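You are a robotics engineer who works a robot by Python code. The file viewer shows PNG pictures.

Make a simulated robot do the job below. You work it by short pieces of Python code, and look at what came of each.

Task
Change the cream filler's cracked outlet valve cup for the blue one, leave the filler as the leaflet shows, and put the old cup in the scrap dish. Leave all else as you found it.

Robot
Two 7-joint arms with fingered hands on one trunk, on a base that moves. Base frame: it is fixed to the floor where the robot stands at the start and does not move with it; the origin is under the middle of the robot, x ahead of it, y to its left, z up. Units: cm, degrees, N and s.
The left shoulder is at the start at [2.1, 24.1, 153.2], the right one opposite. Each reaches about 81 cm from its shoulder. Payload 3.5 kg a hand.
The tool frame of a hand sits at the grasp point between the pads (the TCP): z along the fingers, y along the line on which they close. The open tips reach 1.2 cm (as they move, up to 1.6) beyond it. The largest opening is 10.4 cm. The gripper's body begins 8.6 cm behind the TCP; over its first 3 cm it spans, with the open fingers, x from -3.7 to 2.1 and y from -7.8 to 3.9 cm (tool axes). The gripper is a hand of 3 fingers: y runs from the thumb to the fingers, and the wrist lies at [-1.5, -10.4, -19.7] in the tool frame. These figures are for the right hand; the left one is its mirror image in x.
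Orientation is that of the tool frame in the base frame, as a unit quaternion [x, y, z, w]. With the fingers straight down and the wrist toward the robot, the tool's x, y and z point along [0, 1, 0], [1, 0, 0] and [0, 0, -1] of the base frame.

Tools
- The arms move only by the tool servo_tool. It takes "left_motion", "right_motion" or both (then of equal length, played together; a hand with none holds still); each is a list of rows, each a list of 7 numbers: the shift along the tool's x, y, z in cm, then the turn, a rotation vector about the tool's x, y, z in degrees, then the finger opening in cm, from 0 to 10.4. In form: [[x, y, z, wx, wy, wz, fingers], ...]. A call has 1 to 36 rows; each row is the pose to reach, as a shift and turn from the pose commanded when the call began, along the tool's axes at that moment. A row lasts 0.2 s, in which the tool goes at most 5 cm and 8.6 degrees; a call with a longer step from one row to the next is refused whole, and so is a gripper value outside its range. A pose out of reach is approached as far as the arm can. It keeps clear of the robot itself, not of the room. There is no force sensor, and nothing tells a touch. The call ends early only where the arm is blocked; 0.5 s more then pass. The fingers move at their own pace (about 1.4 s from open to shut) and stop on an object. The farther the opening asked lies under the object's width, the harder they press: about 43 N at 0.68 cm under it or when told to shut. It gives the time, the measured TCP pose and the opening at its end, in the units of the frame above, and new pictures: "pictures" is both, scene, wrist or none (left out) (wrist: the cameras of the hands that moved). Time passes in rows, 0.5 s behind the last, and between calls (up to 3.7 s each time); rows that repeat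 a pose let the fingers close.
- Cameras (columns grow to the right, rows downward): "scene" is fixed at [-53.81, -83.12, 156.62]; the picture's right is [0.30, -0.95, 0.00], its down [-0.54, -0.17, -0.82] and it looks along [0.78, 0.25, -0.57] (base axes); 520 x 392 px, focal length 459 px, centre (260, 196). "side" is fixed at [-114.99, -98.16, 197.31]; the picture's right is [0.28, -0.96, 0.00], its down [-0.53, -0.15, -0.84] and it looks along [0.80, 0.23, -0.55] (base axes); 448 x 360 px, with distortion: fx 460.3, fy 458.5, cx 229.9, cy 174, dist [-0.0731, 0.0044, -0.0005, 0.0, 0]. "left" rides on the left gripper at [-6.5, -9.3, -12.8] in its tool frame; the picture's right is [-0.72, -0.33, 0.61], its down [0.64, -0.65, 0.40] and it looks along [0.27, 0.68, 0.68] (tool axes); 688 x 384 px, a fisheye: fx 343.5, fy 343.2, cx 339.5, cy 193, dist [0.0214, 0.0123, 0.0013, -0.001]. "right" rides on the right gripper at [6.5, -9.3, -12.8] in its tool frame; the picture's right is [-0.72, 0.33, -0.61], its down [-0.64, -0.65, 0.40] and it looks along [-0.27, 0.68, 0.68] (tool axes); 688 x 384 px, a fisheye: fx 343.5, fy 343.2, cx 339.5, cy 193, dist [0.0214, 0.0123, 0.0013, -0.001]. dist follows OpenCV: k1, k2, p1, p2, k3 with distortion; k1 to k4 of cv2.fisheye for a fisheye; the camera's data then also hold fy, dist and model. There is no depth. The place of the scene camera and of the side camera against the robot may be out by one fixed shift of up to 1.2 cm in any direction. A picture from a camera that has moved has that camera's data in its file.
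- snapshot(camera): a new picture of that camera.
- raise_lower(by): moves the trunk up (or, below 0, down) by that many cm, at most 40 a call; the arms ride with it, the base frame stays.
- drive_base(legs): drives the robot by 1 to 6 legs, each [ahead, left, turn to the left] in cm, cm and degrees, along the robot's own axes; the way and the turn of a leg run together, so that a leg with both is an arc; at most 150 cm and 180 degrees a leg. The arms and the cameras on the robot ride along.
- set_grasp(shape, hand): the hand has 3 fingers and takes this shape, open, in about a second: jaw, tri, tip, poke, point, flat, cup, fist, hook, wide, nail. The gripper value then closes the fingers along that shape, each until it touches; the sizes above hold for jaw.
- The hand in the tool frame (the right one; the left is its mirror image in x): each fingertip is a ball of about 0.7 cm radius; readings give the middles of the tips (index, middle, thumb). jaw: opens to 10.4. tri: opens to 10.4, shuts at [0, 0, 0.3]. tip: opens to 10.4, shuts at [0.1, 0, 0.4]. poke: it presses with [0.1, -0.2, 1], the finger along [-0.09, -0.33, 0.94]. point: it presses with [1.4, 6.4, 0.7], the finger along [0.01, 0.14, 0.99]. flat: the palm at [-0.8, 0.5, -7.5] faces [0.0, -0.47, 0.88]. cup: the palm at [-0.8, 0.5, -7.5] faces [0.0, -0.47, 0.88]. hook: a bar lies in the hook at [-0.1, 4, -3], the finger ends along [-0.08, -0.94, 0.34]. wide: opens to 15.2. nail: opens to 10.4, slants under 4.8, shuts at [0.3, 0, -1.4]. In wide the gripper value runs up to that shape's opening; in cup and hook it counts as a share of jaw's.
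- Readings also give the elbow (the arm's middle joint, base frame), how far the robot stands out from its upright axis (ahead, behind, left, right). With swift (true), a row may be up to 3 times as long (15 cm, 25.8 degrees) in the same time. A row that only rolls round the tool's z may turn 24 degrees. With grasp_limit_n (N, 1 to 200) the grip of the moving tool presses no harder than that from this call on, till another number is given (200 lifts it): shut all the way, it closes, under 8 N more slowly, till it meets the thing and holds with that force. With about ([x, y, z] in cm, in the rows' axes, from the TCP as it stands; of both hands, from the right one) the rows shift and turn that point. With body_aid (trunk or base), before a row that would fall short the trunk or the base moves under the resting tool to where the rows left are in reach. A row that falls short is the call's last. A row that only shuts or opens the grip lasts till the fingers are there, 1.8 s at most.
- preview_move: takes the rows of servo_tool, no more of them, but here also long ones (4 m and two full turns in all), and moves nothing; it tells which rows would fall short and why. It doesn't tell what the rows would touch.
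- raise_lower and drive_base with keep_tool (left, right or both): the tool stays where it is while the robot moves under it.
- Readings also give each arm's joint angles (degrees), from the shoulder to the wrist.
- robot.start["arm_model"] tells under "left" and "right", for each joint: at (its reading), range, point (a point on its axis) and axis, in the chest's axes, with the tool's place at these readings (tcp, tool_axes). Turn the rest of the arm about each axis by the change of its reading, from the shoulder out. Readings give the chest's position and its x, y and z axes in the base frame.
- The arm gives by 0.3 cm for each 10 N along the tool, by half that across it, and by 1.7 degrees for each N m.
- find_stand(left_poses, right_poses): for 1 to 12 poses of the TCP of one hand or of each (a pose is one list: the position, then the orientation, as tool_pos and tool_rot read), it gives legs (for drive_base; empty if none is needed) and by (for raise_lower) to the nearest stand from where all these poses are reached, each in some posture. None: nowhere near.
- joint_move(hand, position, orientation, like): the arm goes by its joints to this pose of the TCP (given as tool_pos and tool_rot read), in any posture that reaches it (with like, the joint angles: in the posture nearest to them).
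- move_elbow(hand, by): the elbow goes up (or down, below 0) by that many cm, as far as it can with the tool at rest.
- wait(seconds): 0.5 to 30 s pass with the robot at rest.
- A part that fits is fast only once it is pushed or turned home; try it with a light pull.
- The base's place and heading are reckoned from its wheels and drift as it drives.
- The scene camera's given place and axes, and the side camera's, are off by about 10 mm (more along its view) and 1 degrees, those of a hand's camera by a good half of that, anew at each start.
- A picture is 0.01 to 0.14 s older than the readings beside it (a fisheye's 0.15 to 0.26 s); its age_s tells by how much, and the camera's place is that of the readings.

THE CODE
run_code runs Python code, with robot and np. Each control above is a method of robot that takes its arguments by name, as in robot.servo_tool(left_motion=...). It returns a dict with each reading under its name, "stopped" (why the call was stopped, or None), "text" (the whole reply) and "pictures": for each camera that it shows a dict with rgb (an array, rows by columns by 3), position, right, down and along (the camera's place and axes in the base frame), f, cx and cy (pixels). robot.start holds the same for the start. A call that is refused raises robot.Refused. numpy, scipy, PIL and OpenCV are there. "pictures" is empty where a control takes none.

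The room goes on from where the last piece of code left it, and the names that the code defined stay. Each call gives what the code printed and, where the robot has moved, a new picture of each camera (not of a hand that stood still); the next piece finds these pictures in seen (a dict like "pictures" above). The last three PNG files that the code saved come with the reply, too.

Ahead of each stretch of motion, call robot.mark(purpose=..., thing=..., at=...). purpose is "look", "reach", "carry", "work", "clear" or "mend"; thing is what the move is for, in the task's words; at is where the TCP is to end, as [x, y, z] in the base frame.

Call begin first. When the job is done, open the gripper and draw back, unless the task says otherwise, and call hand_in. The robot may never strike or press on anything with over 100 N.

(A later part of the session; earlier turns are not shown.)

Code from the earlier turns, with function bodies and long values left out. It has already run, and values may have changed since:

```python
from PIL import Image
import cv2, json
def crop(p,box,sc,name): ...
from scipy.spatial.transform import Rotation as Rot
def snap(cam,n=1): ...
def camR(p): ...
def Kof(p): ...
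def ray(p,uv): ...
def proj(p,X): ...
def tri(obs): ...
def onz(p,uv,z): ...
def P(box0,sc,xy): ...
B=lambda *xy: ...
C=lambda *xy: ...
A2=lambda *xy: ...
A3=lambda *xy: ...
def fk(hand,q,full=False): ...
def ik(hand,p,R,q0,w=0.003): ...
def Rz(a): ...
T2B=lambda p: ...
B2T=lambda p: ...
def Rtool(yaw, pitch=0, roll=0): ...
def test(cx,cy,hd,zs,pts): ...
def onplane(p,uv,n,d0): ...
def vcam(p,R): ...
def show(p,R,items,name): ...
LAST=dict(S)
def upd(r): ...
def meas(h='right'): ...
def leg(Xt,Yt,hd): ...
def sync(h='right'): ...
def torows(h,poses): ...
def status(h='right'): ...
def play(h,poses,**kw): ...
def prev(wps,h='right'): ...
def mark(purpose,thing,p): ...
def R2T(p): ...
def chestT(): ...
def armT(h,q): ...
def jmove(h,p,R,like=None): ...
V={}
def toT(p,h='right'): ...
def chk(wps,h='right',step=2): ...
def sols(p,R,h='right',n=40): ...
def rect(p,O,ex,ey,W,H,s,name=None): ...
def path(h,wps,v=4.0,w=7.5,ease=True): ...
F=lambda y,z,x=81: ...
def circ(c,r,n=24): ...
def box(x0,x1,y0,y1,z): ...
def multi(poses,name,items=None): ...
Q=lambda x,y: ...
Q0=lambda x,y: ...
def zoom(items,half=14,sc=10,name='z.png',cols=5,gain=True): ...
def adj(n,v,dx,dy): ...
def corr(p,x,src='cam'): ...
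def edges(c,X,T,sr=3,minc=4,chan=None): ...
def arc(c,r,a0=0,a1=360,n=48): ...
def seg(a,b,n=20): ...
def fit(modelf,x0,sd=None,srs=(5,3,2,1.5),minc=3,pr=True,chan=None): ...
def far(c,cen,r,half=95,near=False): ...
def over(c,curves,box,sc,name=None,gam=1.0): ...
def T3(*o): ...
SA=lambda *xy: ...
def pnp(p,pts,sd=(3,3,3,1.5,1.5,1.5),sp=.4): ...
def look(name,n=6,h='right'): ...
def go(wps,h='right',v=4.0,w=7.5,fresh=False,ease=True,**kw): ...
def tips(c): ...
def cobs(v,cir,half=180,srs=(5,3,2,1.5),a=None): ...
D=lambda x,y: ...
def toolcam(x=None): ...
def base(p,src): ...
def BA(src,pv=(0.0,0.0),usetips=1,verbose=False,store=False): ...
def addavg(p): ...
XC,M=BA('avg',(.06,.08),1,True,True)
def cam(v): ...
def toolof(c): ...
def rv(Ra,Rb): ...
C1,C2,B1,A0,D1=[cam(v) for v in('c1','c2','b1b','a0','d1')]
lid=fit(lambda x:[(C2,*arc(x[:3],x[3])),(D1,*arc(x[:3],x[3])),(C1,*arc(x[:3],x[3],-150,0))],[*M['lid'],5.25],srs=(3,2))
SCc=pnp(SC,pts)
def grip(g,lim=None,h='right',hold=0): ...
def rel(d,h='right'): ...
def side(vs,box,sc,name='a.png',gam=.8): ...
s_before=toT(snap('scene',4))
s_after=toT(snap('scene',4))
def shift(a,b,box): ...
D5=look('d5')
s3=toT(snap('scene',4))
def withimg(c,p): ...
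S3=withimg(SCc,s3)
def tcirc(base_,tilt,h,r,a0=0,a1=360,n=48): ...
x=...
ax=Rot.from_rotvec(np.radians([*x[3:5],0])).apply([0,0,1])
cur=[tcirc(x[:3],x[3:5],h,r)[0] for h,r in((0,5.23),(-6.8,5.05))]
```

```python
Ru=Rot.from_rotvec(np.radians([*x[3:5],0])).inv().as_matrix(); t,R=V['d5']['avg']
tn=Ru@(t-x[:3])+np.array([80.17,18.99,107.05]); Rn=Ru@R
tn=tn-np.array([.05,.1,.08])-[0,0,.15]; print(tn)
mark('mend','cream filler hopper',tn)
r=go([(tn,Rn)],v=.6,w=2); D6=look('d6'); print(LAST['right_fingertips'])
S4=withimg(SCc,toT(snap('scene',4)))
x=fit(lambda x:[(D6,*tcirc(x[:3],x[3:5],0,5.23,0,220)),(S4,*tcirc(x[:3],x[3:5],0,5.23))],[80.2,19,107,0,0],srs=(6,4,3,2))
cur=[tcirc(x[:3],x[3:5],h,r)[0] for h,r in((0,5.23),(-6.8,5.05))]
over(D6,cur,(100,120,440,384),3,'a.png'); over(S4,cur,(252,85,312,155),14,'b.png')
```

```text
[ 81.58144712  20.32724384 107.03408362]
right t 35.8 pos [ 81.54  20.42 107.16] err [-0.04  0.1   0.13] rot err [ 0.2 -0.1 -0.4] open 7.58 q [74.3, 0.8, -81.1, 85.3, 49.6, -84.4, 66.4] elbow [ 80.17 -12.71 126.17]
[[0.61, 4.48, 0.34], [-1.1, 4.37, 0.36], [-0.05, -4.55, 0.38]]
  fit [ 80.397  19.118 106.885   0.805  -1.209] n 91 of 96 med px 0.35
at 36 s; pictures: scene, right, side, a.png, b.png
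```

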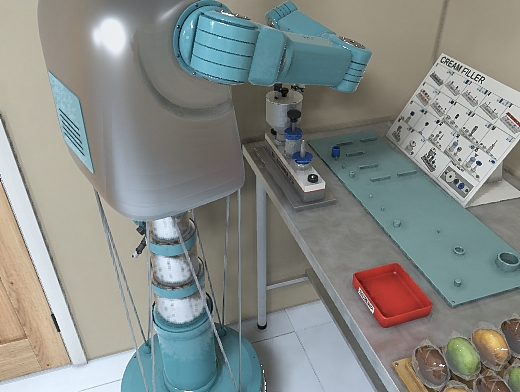

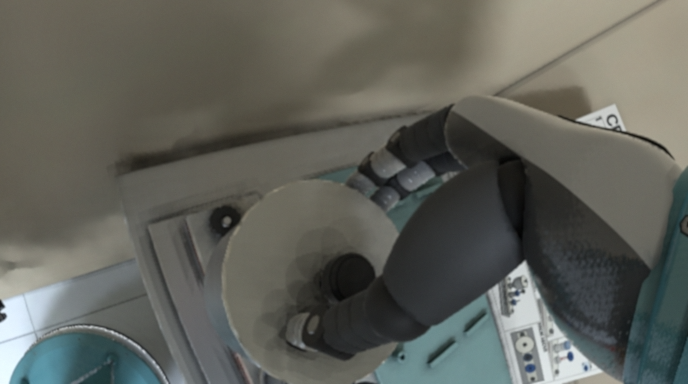

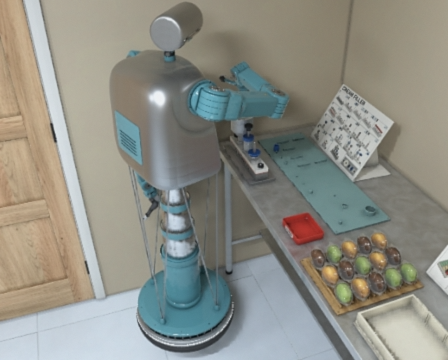

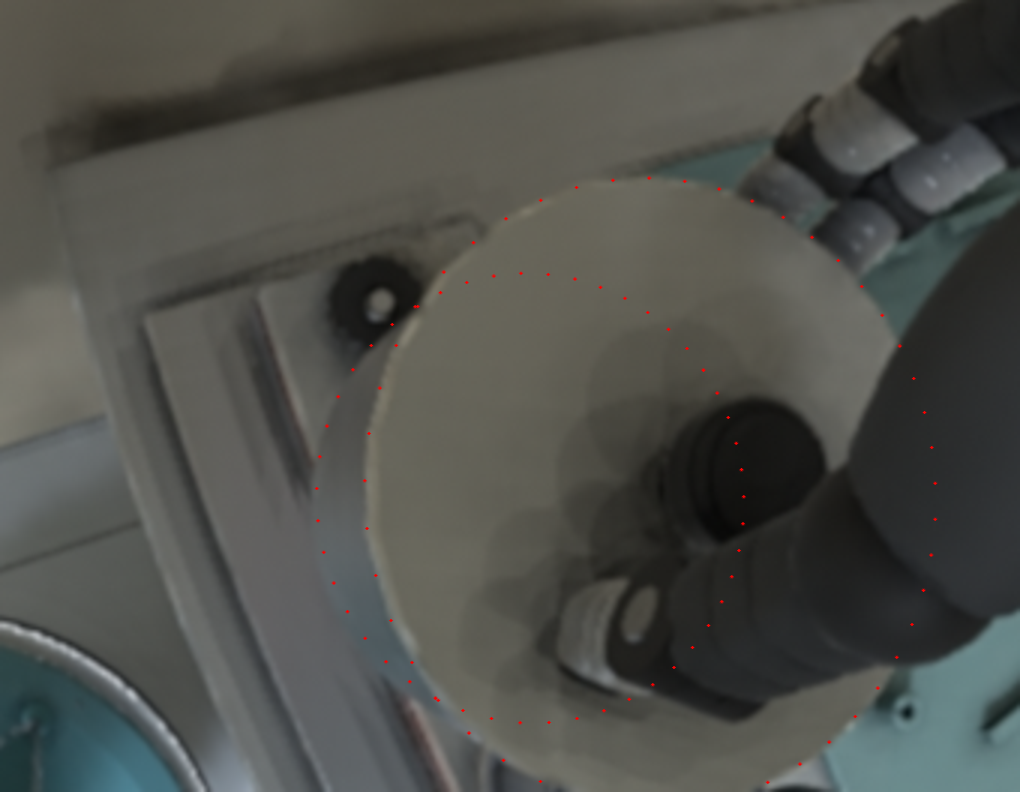

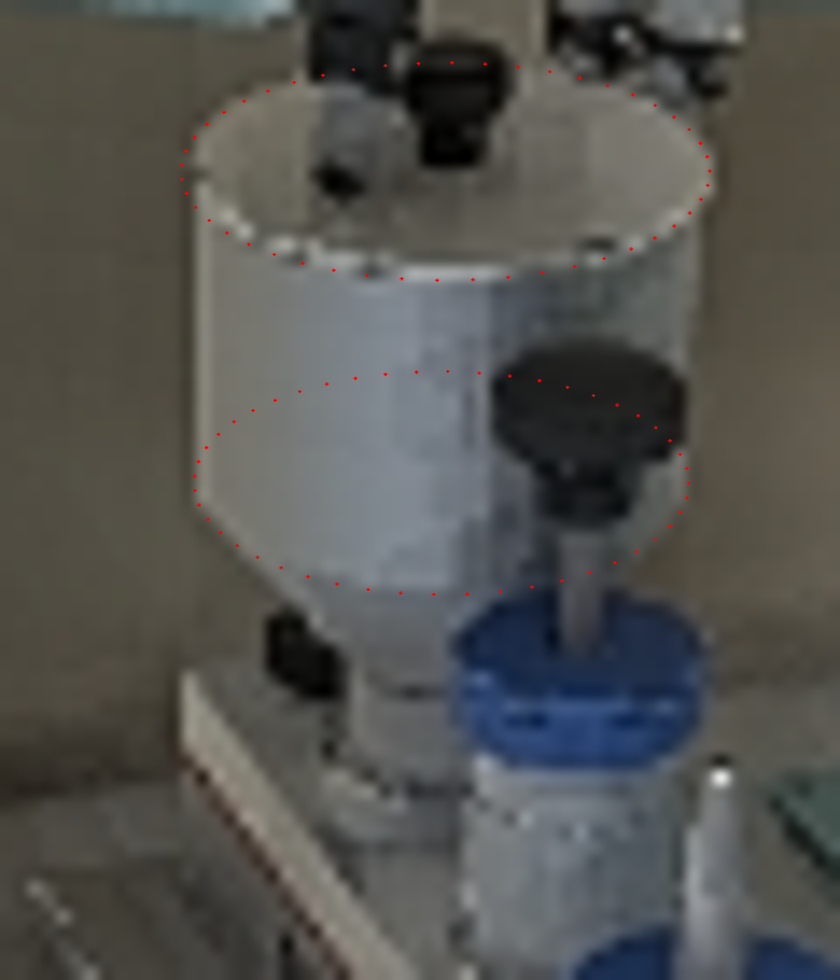

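```python
kn=fit(lambda x:[(c,*far(c,x[:3],x[3],100)) for c in(C2,D1)],[80.17,19.0,109.4,1.25],srs=(4,3,2))
kb=fit(lambda x:[(c,*far(c,[kn[0],kn[1],x[0]],kn[3],60,True)) for c in(C2,)],[108.4],srs=(3,2))
cur=[arc(kn[:3],kn[3])[0],arc([kn[0],kn[1],kb[0]],kn[3])[0]]
Image.fromarray(np.hstack([over(C2,cur,(140,40,200,100),8,None,.6),over(D1,cur,(265,235,325,295),8,None,.6),over(cam('d2'),cur,(345,190,415,260),480/70,None,.6)[:480],over(SCc,cur,(273,83,293,103),24)])).save('a.png')
tc=toolcam()
def ontool(uv,x):
    d=ray(tc,uv);return (tc['position']+d*(x-tc['position'][0])/d[0]).round(1)
for n,uv,xx in[('thumb tip',(290,358),0),('IP hub',(311,330),.9),('mid',(350,325),0),('MCP',(392,297),0),('base',(470,215),.5),('DIP',(378,160),1.2),('PIP',(394,142),1.3)]: print(n,ontool(uv,xx))
```

```text
fit [ 80.198  18.996 109.158   1.181] n 72 of 72 med px 0.13
  fit [108.318] n 32 of 36 med px 0.31
thumb tip [ 0.  -6.   0.4]
IP hub [ 0.9 -5.3 -2. ]
mid [ 0.  -4.7 -2.9]
MCP [ 0.  -3.9 -4.7]
base [ 0.5 -2.1 -7.9]
DIP [ 1.2  4.3 -2.2]
PIP [ 1.3  5.  -3.3]
at 36 s; pictures: a.png
```

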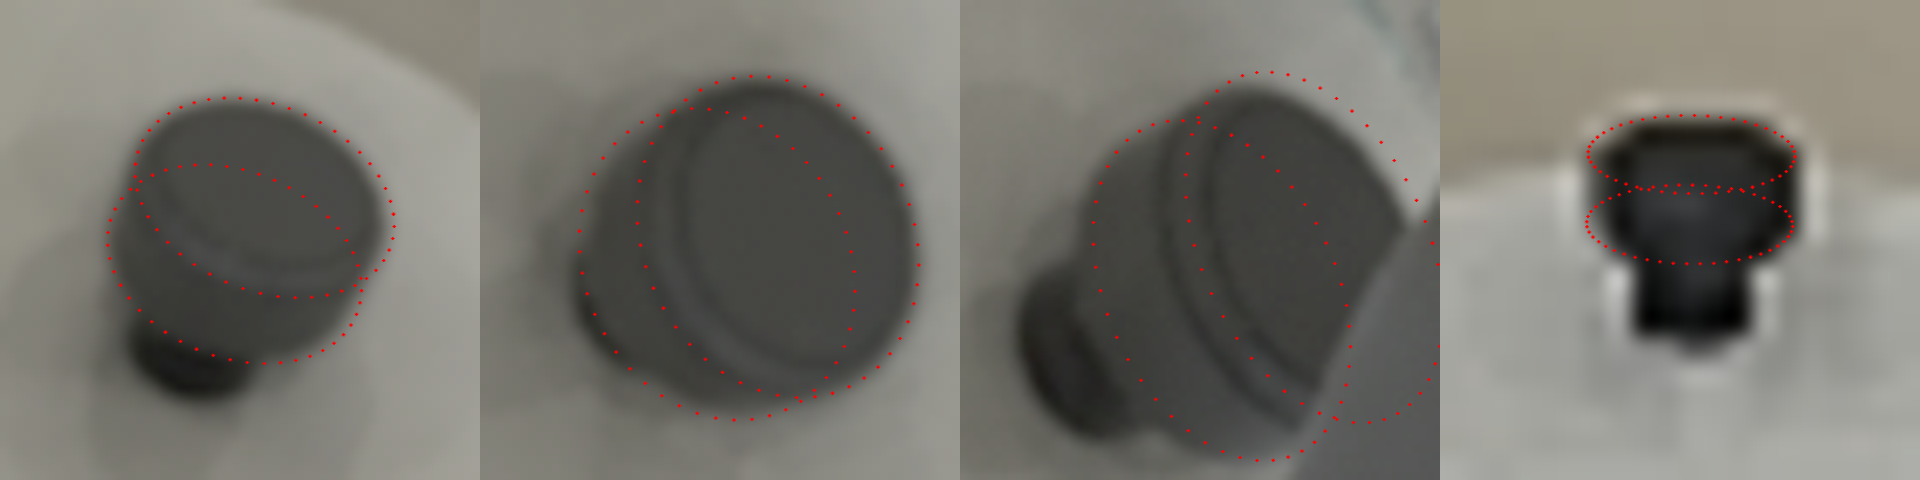

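```python
mark('reach','cream filler hopper lid',[80.05,19,109])
r=go([(rel([.2,.15,2.4]),None,7.5,1.5),([80.05,19.0,109.0],Rtool(35),4.6,1.2)]); E1=look('e1'); print(LAST['right_fingertips'])
S5=withimg(SCc,toT(snap('scene',4)))
x=fit(lambda x:[(E1,*tcirc(x[:3],x[3:5],0,5.23,0,220)),(S5,*tcirc(x[:3],x[3:5],0,5.23))],[80.2,19,107,0,0],srs=(6,4,3,2))
over(E1,[arc(lid[:3],5.23)[0],arc(kn[:3],kn[3])[0],tips(E1)],(100,120,440,384),3,'a.png',.7)
```

```text
right t 38.0 pos [ 80.    19.13 108.93] err [-0.05  0.13 -0.07] rot err [ 0.   0.5 -0. ] open 4.59 q [75.3, 4.6, -85.5, 101.6, 38.0, -88.3, 77.5] elbow [ 81.17 -14.41 126.52]
[[0.58, 2.99, 0.38], [-1.07, 2.95, 0.41], [-0.09, -2.95, 0.3]]
  fit [ 8.04610e+01  1.90700e+01  1.06913e+02  2.80000e-02 -1.01100e+00] n 84 of 96 med px 0.41
at 38 s; pictures: scene, right, side, a.png
```

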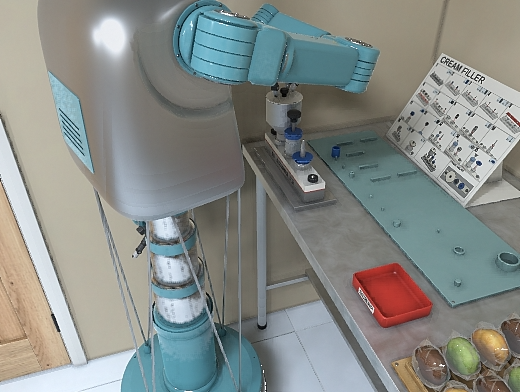

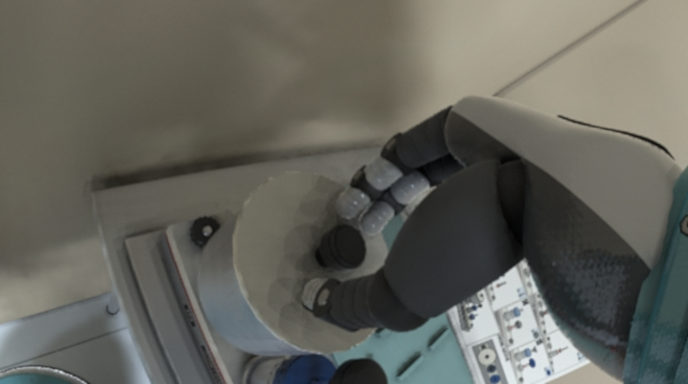

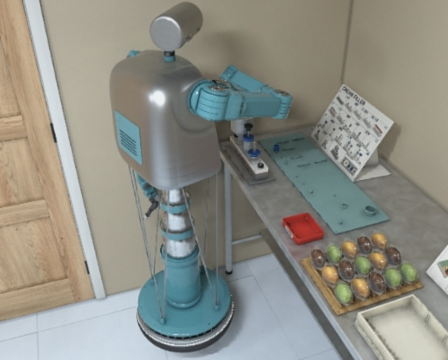

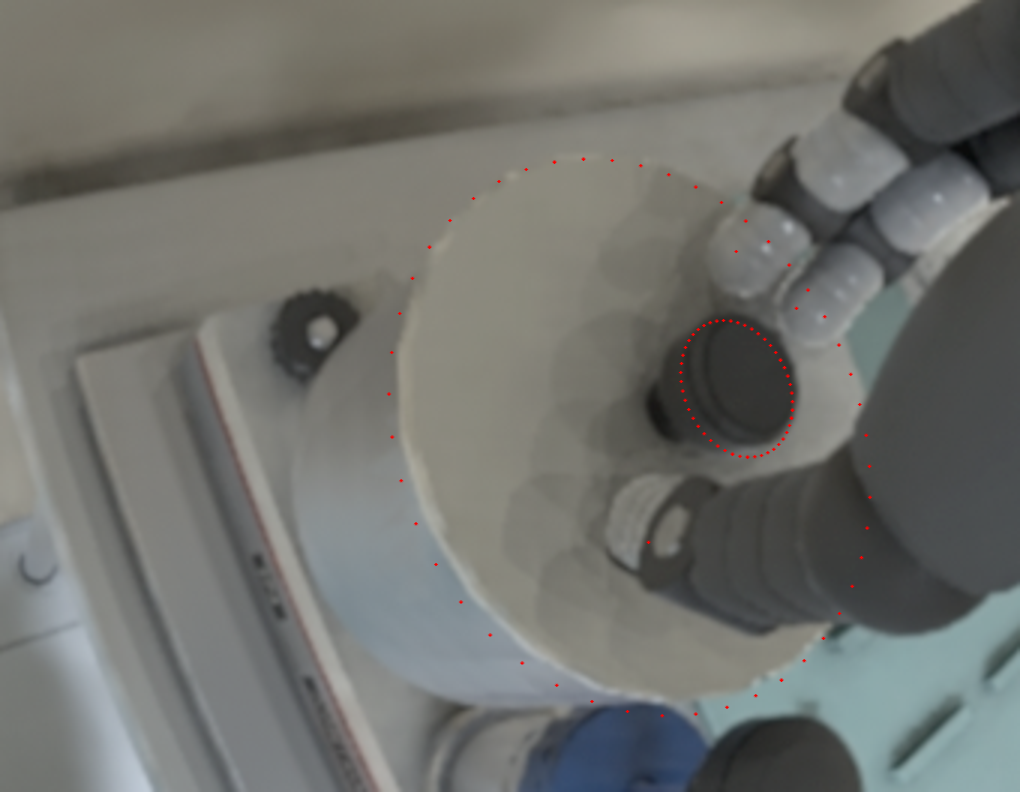

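```python
LIDG=np.array([80.3,19.05,109.0])
r=play('right',[(LIDG,Rtool(35),3.6),(LIDG,Rtool(35),0.)],grasp_limit_n=15); print(LAST['right_fingertips']); E2=look('e2',4)
mark('carry','cream filler hopper lid',[107,-15,89.5])
r=go([(rel([0,0,2.5]),)],v=1.2); E3=look('e3'); print(LAST['right_fingertips'])
side(['e2','e3'],(100,120,440,384),2.3); S6=toT(snap('scene',4)); side([S6],(252,80,312,155),12,'b.png',1)
```

```text
right t 39.7 pos [ 80.18  19.02 109.01] err [-0.12 -0.03  0.01] rot err [0.  0.5 0.1] open 1.77 q [75.3, 4.7, -85.4, 101.2, 38.1, -88.0, 77.1] elbow [ 81.17 -14.41 126.52]
[[0.6, 1.42, 0.37], [-1.11, 1.29, 0.35], [0.03, -1.78, 0.26]]
right t 41.1 pos [ 80.28  19.18 111.54] err [-0.02  0.13  0.04] rot err [0.  0.5 0.1] open 1.66 q [77.4, 4.3, -82.8, 102.0, 40.6, -90.5, 76.2] elbow [ 81.48 -14.53 127.75]
[[0.61, 1.3, 0.41], [-1.11, 1.29, 0.35], [0.03, -1.78, 0.26]]
at 41 s; pictures: scene, right, side, a.png, b.png
```

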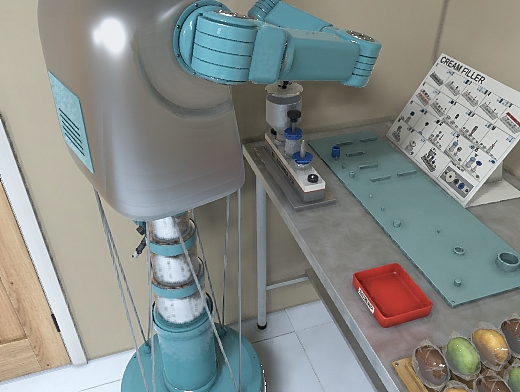

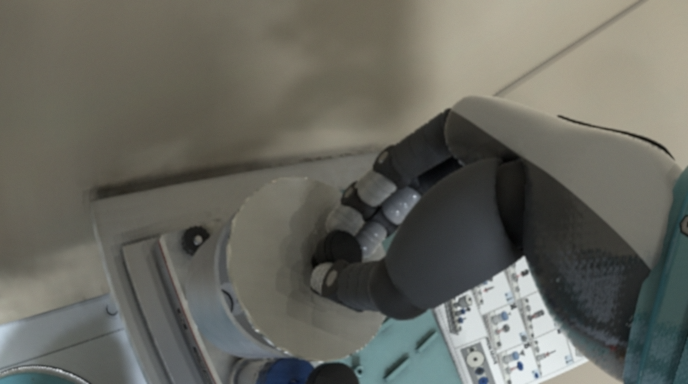

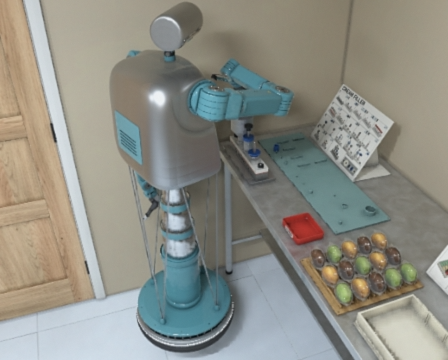

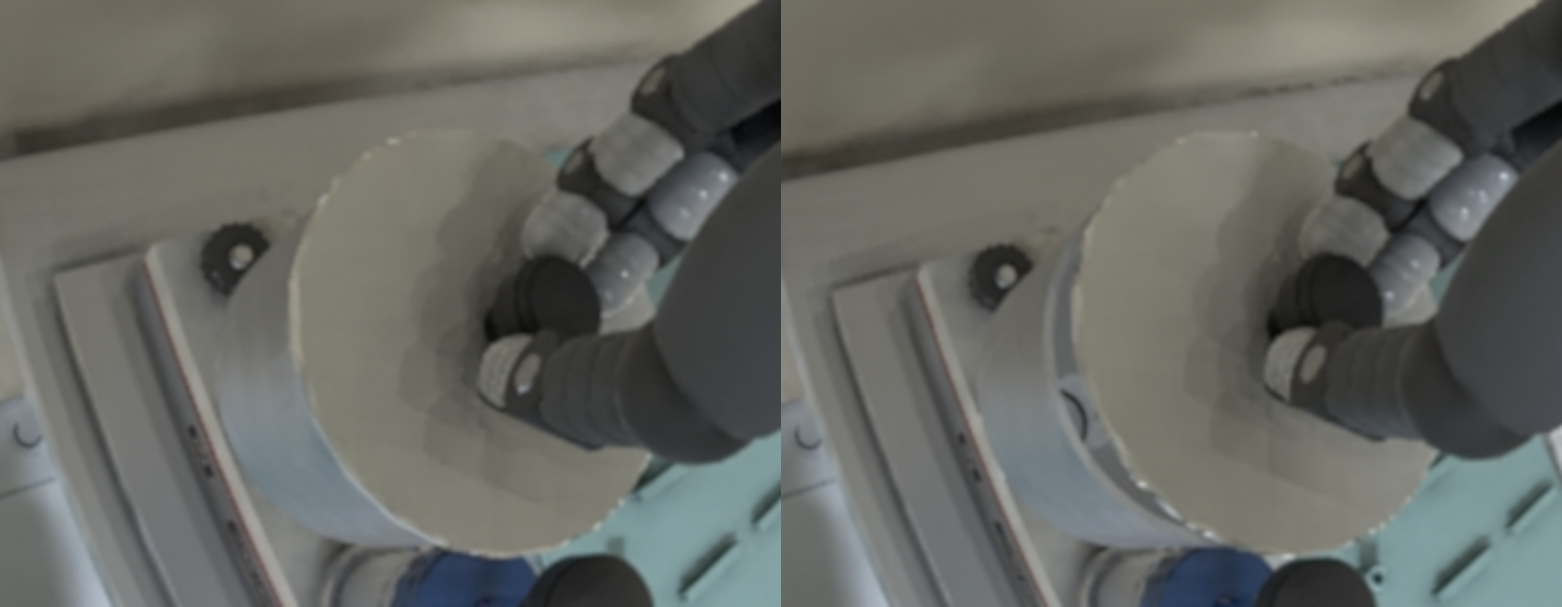

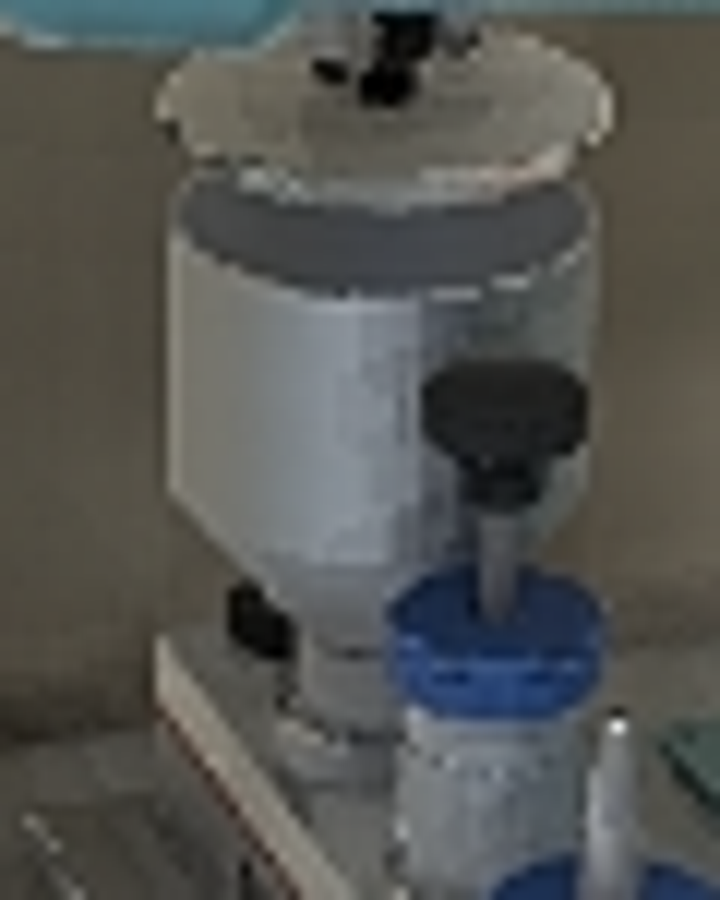

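```python
cu=fit(lambda x:[(c,*arc(x[:3],x[3])) for c in(C1,C2,B1)]+[(c,*far(c,x[:3],x[4],90)) for c in(C1,C2,B1)],[*M['cup'],.86,1.25],srs=(2,2,1.5))
cb=fit(lambda x:[(c,*far(c,[cu[0],cu[1],x[0]],cu[4],70,True)) for c in(C1,B1)],[87.0],srs=(3,2,1.5))
S6c=withimg(SCc,S6)
cur=[arc([80.4,19.1,109.5],5.23)[0],arc([80.4,19.1,108.5],4.6)[0],arc([80.3,19.0,106.8],5.05)[0]]
over(S6c,cur,(258,80,308,115),22,'a.png')
w=[([90,15,111.5],Rtool(28)),([102,-5,103],Rtool(12)),([107,-15,93],Rtool(5))]; chk(w)
```

```text
fit [96.469 15.899 89.744  0.866  1.261] n 200 of 252 med px 0.29
  fit [87.046] n 61 of 72 med px 0.27
0 [ 82.4  18.2 111.5] e 0.0 q [ 78.   7. -82. 102.  41. -90.  75.] elb [ 82. -16. 128.] wr [ 75.  11. 131.] cam [ 71.  18. 124.]
2 [ 89.3  15.3 111.5] e 0.0 q [ 78.  13. -81.  97.  42. -85.  70.] elb [ 83. -19. 128.] wr [ 81.   9. 131.] cam [ 78.  17. 124.]
4 [ 93.3   9.5 109.2] e 0.0 q [ 76.  23. -81.  99.  41. -82.  70.] elb [ 83. -24. 127.] wr [ 84.   4. 129.] cam [ 82.  12. 122.]
6 [ 96.9   3.4 106.6] e 0.0 q [ 73.  32. -81. 100.  39. -77.  70.] elb [ 82. -29. 126.] wr [ 88.  -1. 126.] cam [ 86.   7. 119.]
8 [100.6  -2.7 104. ] e 0.0 q [ 70.  40. -81.  98.  38. -71.  68.] elb [ 81. -33. 126.] wr [ 91.  -7. 124.] cam [ 90.   1. 117.]
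10 [103.5  -8.1  99.9] e 0.0 q [ 66.  44. -81.  92.  37. -63.  67.] elb [ 80. -35. 125.] wr [ 94. -11. 120.] cam [ 93.  -3. 113.]
12 [106.1 -13.1  94.9] e 0.0 q [ 62.  46. -82.  82.  35. -53.  67.] elb [ 79. -36. 124.] wr [ 96. -16. 115.] cam [ 96.  -8. 108.]
14 [107.  -14.9  93.1] e 0.0 q [ 60.  45. -82.  78.  35. -49.  66.] elb [ 79. -36. 123.] wr [ 97. -17. 113.] cam [ 97.  -9. 106.]
15 [107. -15.  93.] e 0.0 q [ 60.  45. -82.  77.  35. -49.  66.] elb [ 79. -36. 123.] wr [ 97. -17. 113.] cam [ 97.  -9. 106.]
at 41 s; pictures: a.png
```

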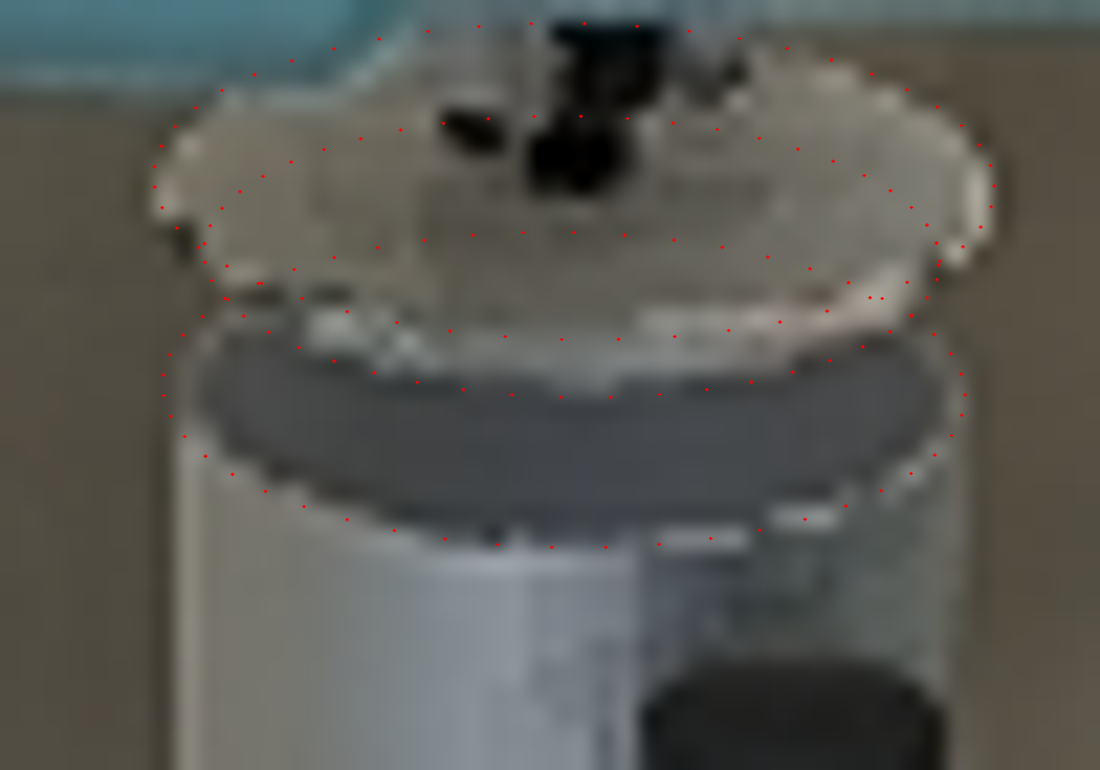

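```python
LIDP=np.array([107,-15,89.9])
r=go(w[:2]+[([107,-15,92],Rtool(5)),(LIDP,None,None,1.0)]); F1=look('f1'); print(LAST['right_fingertips'])
S7=withimg(SCc,toT(snap('scene',4)))
x=fit(lambda x:[(F1,*tcirc(x[:3],x[3:5],0,5.23,0,220)),(S7,*tcirc(x[:3],x[3:5],0,5.23))],[107.1,-15,87.9,0,0],srs=(6,4,3,2))
cur=[tcirc(x[:3],x[3:5],0,5.23)[0]]
over(F1,cur,(100,120,440,384),3,'a.png'); over(S7,cur,(380,160,460,230),12,'b.png')
```

```text
right t 44.7 pos [106.78 -15.09  89.9 ] err [-0.22 -0.09  0.  ] rot err [ 0.3  0.  -0.1] open 1.66 q [56.7, 42.2, -81.5, 71.8, 32.4, -45.5, 66.8] elbow [ 78.54 -34.94 121.46]
[[0.61, 1.3, 0.41], [-1.21, 1.24, 0.27], [0.04, -1.7, 0.29]]
  fit [ 1.06801e+02 -1.53410e+01  8.79060e+01 -1.19500e+00  6.50000e-02] n 93 of 96 med px 0.2
at 45 s; pictures: scene, right, side, a.png, b.png
```

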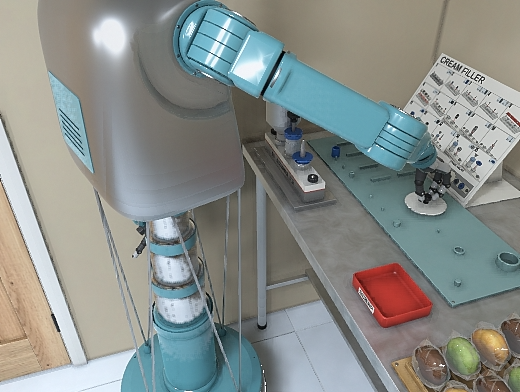

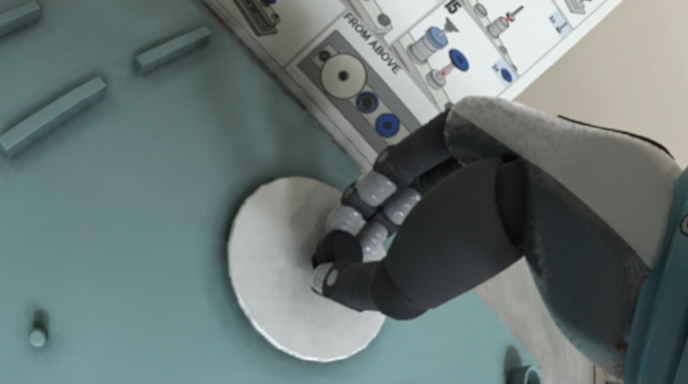

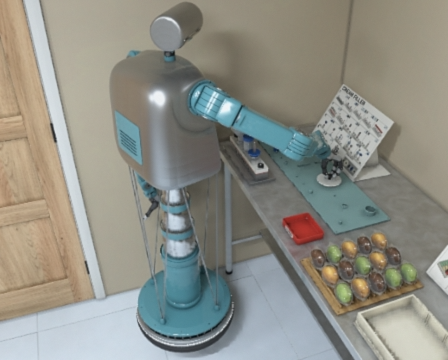

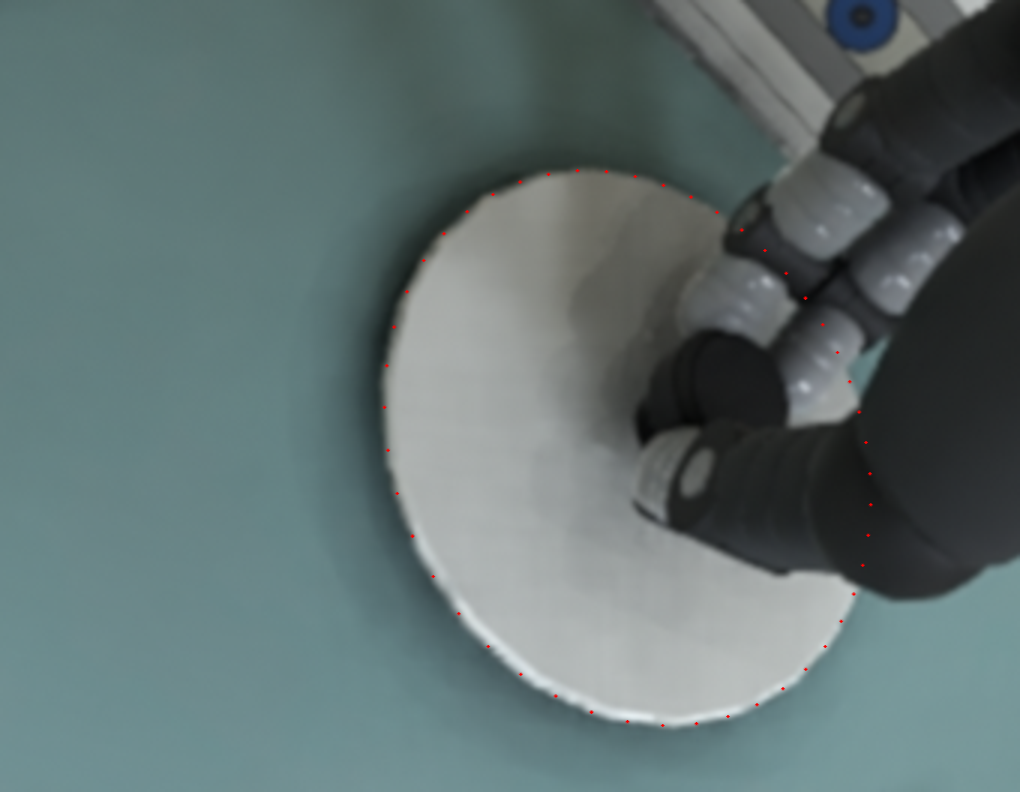

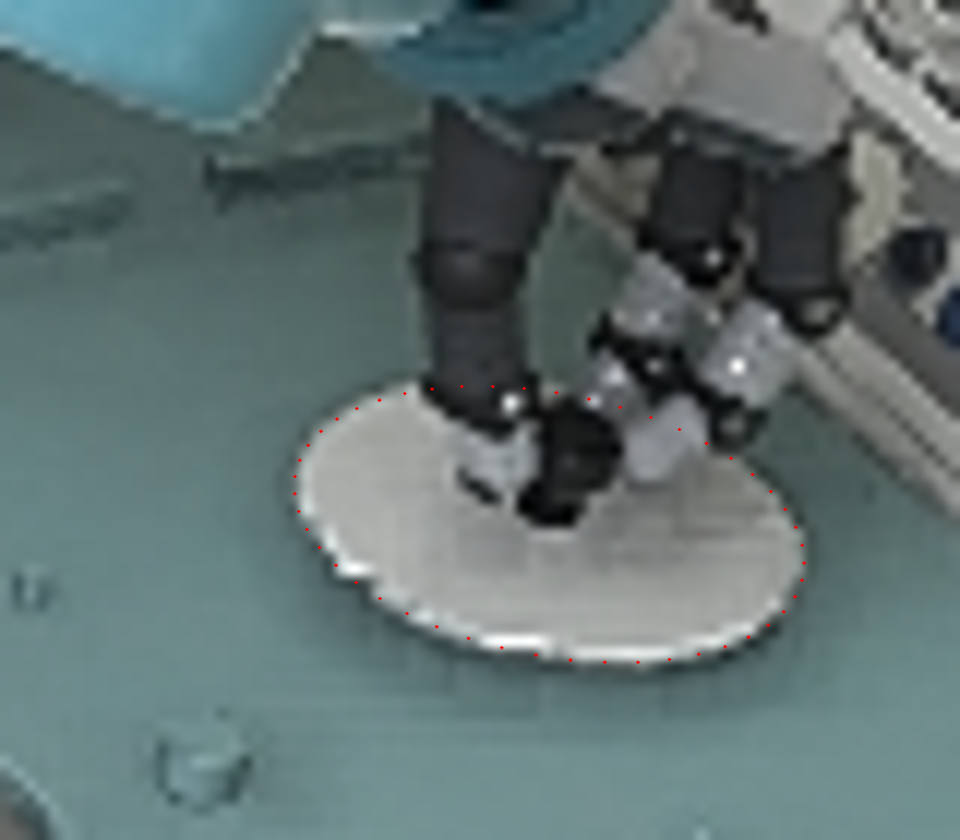

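```python
mark('clear','cream filler hopper lid',[107,-15,94])
r=grip(4.6)
r=go([(rel([0,0,4]),None,4.6)],v=2.5); F2=look('f2',4)
mark('reach','cream filler hopper',[80,18.8,105.4])
r=go([([101,-4,105],Rtool(14),8),([90,14,111],Rtool(28,3),12.6),([80.0,18.8,110.5],Rtool(35,6),12.6)]); G1=look('g1')
S8=withimg(SCc,toT(snap('scene',4)))
hp=fit(lambda x:[(G1,*arc([x[0],x[1],106.8],x[2],-20,250))],[80.3,19,4.85],srs=(6,4,3,2))
over(G1,[arc([hp[0],hp[1],106.8],hp[2])[0],arc([hp[0],hp[1],100.2],5.05)[0],tips(G1)],(100,120,440,384),3,'a.png',.7)
```

```text
right t 46.3 pos [106.78 -15.1   89.94] err [-0.22 -0.1   0.04] rot err [ 0.1 -0.  -0.1] open 4.53 q [56.7, 42.3, -81.5, 71.9, 32.4, -45.6, 66.8] elbow [ 78.54 -34.94 121.46]
right t 47.5 pos [106.77 -15.04  93.92] err [-0.23 -0.04  0.02] rot err [ 0.1 -0.1 -0.2] open 4.5 q [60.9, 46.1, -82.4, 79.3, 35.4, -50.5, 66.7] elbow [ 78.55 -36.83 123.08]
right t 51.0 pos [ 79.83  18.81 110.51] err [-0.17  0.01  0.01] rot err [ 0.2  0.1 -0.4] open 12.47 q [75.0, 5.8, -85.8, 107.6, 31.5, -91.2, 80.6] elbow [ 81.5  -15.42 126.39]
  fit [80.304 18.825  4.924] n 45 of 48 med px 0.36
at 51 s; pictures: scene, right, side, a.png
```

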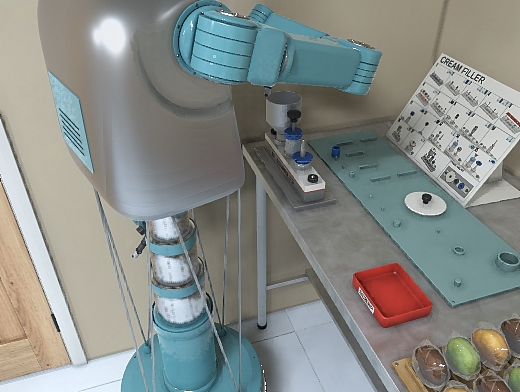

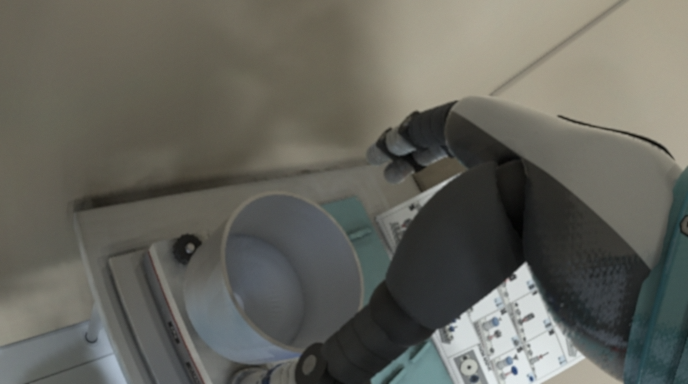

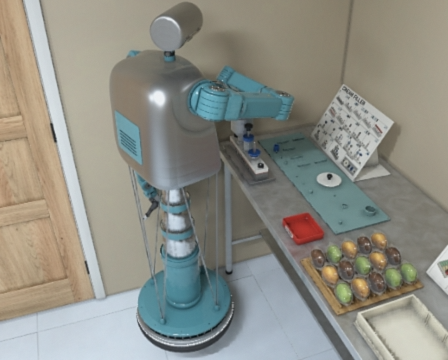

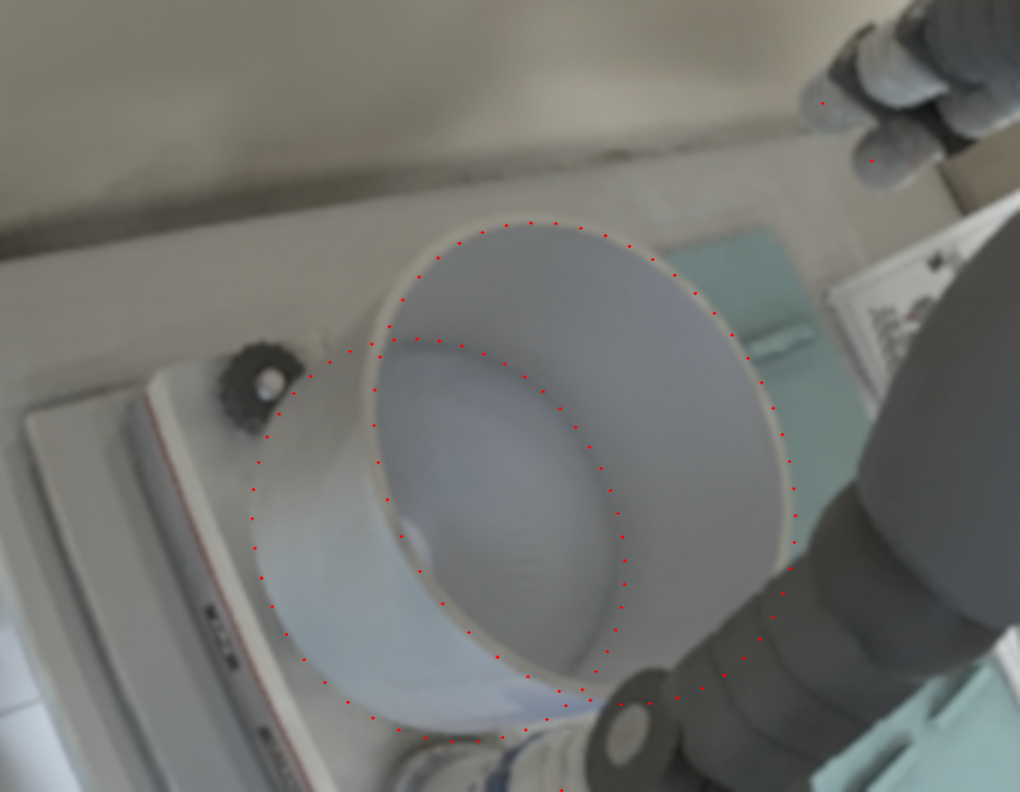

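```python
HOP=np.array([79.98,18.87,105.35]); RH=Rtool(35,6)
r=go([(HOP,RH,12.0)],v=2.5)
r=grip(8.5,18); G2=look('g2',4); print(LAST['right_fingertips']); sA=toT(snap('scene',4))
mark('carry','cream filler hopper',[110.45,-39.9,100])
r=go([(rel([0,0,.7]),)],v=.5); G3=look('g3'); print(LAST['right_fingertips']); sB=toT(snap('scene',4))
print('scene: cone',shift(sA,sB,(263,114,282,130)),'rim',shift(sA,sB,(276,100,286,110)),'cap',shift(sA,sB,(284,126,304,142)))
side(['g2','g3'],(100,120,440,384),2.3); side([sA,sB],(258,90,308,155),14,'b.png',1)
```

```text
right t 52.3 pos [ 79.9   19.09 105.45] err [-0.08  0.22  0.1 ] rot err [ 0.2  0.1 -0.4] open 12.12 q [70.5, 5.7, -90.8, 103.8, 25.7, -85.8, 82.3] elbow [ 80.59 -15.78 123.91]
right t 53.6 pos [ 79.96  19.18 105.65] err [-0.02  0.31  0.3 ] rot err [-0.   0.3 -0.3] open 9.11 q [70.6, 5.7, -90.6, 103.7, 26.1, -85.9, 82.1] elbow [ 80.59 -15.78 123.91]
[[0.59, 5.2, 0.36], [-1.12, 5.25, 0.42], [-0.05, -5.67, 0.26]]
right t 54.5 pos [ 80.    19.14 105.7 ] err [ 0.02  0.27 -0.35] rot err [-0.4  0.4 -0.4] open 9.05 q [70.7, 5.7, -90.4, 103.8, 26.5, -86.2, 81.9] elbow [ 80.7  -15.49 124.03]
[[0.59, 5.2, 0.36], [-1.12, 5.25, 0.42], [-0.05, -5.67, 0.26]]
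scene: cone (array([-0.05, -0.05]), 0.999) rim (array([-0.05, -0.02]), 1.0) cap (array([-0.01,  0.02]), 0.999)
at 55 s; pictures: scene, right, side, a.png, b.png
```

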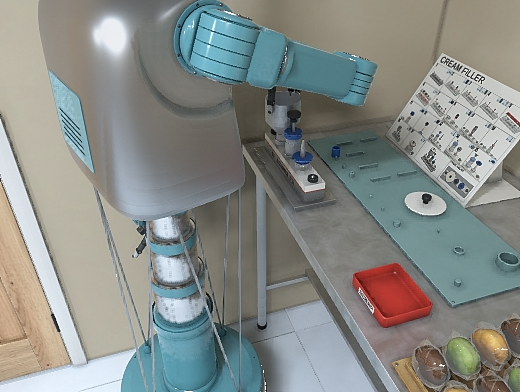

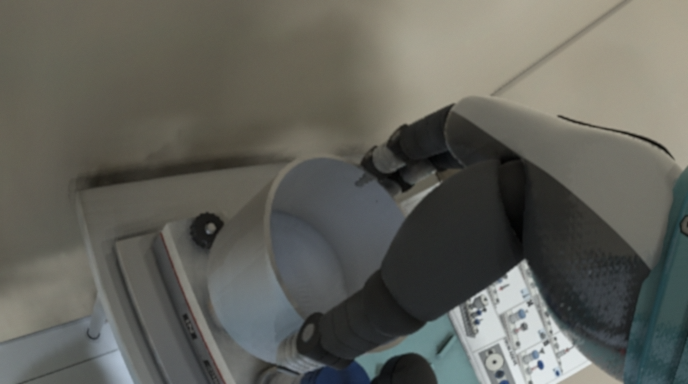

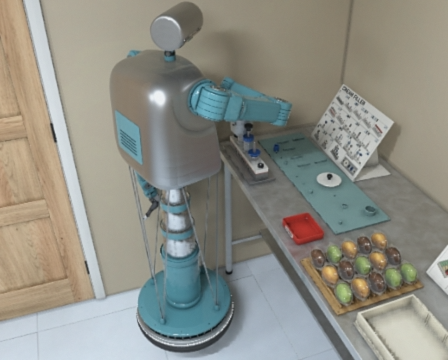

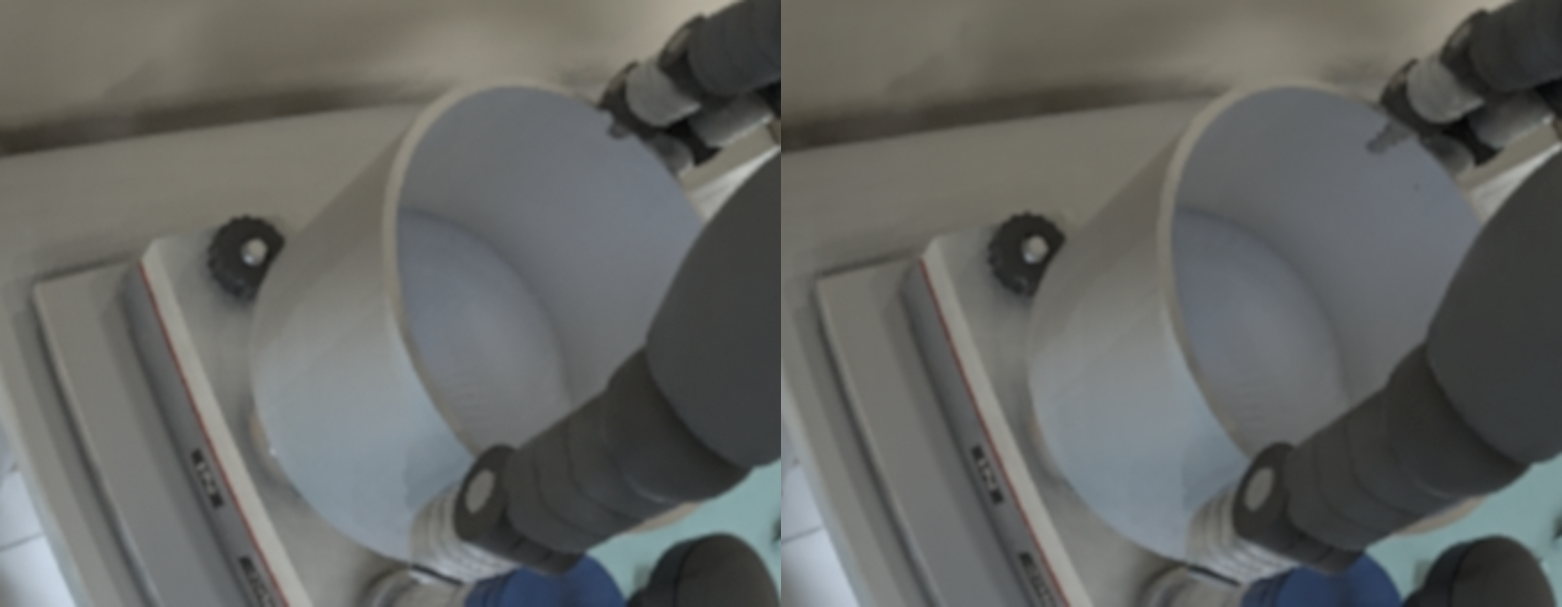

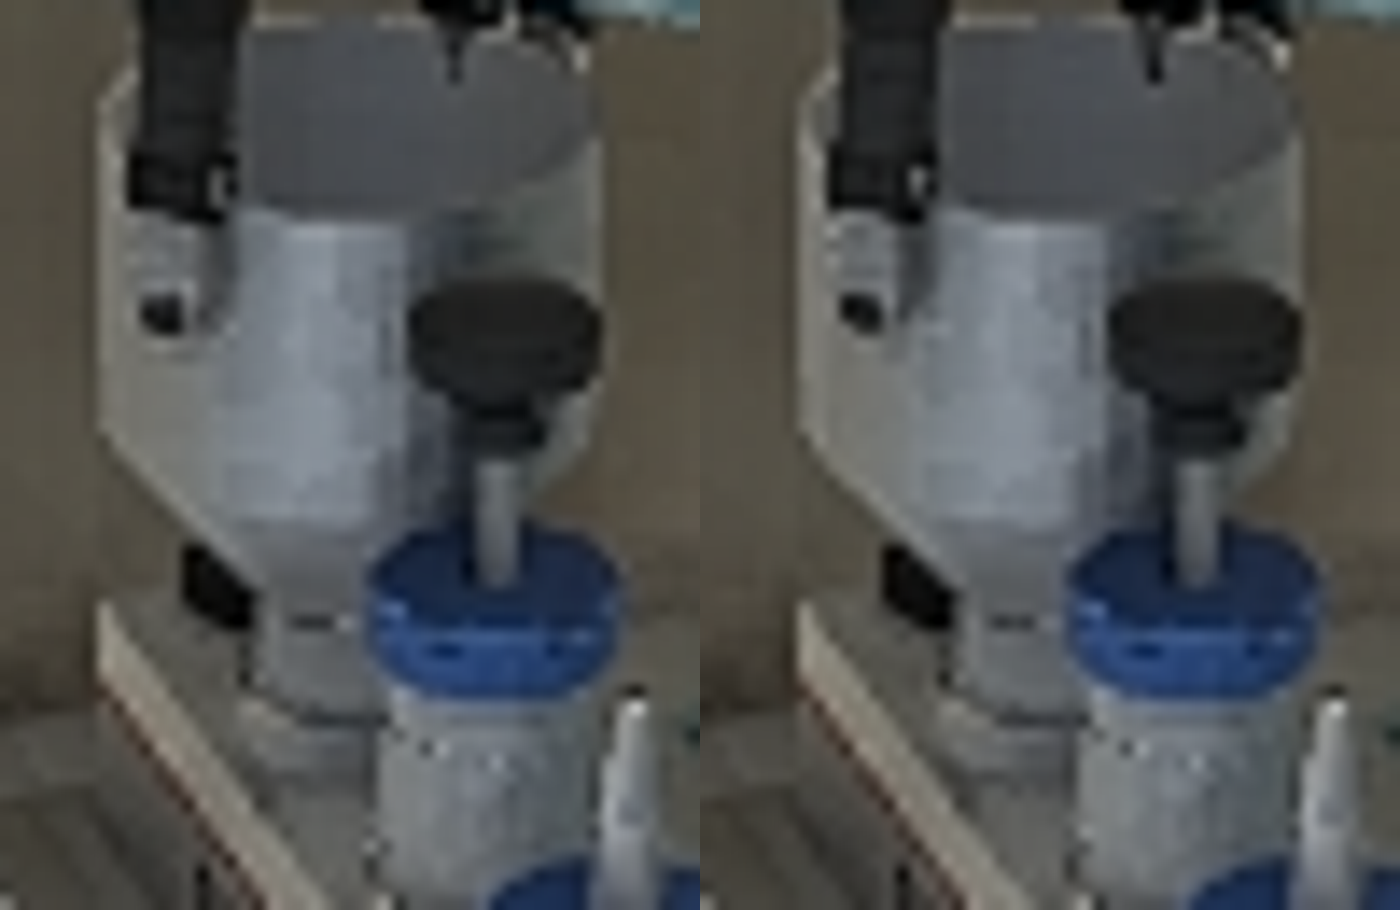

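```python
r=go([(rel([0,0,.35]),)],v=.5,grasp_limit_n=24); G4=look('g4'); print(LAST['right_fingertips']); sC=toT(snap('scene',4))
print('scene: cone',shift(sA,sC,(263,114,282,130)),'rim',shift(sA,sC,(276,100,286,110)),'cap',shift(sA,sC,(284,126,304,142)))
side(['g3','g4'],(100,120,440,384),2.3); side([sA,sC],(258,90,308,155),14,'b.png',1)
```

```text
right t 55.2 pos [ 79.87  18.83 106.34] err [-0.11 -0.04 -0.06] rot err [-0.   0.3 -0.5] open 9.69 q [71.2, 5.9, -89.8, 104.5, 26.9, -86.8, 81.7] elbow [ 80.15 -15.58 124.48]
[[0.63, 5.18, 0.3], [-1.12, 5.25, 0.42], [-0.01, -5.76, 0.17]]
scene: cone (array([ 0.11, -2.05]), 0.98) rim (array([-0.33, -2.34]), 0.996) cap (array([-0.08, -0.02]), 0.985)
at 55 s; pictures: scene, right, side, a.png, b.png
```

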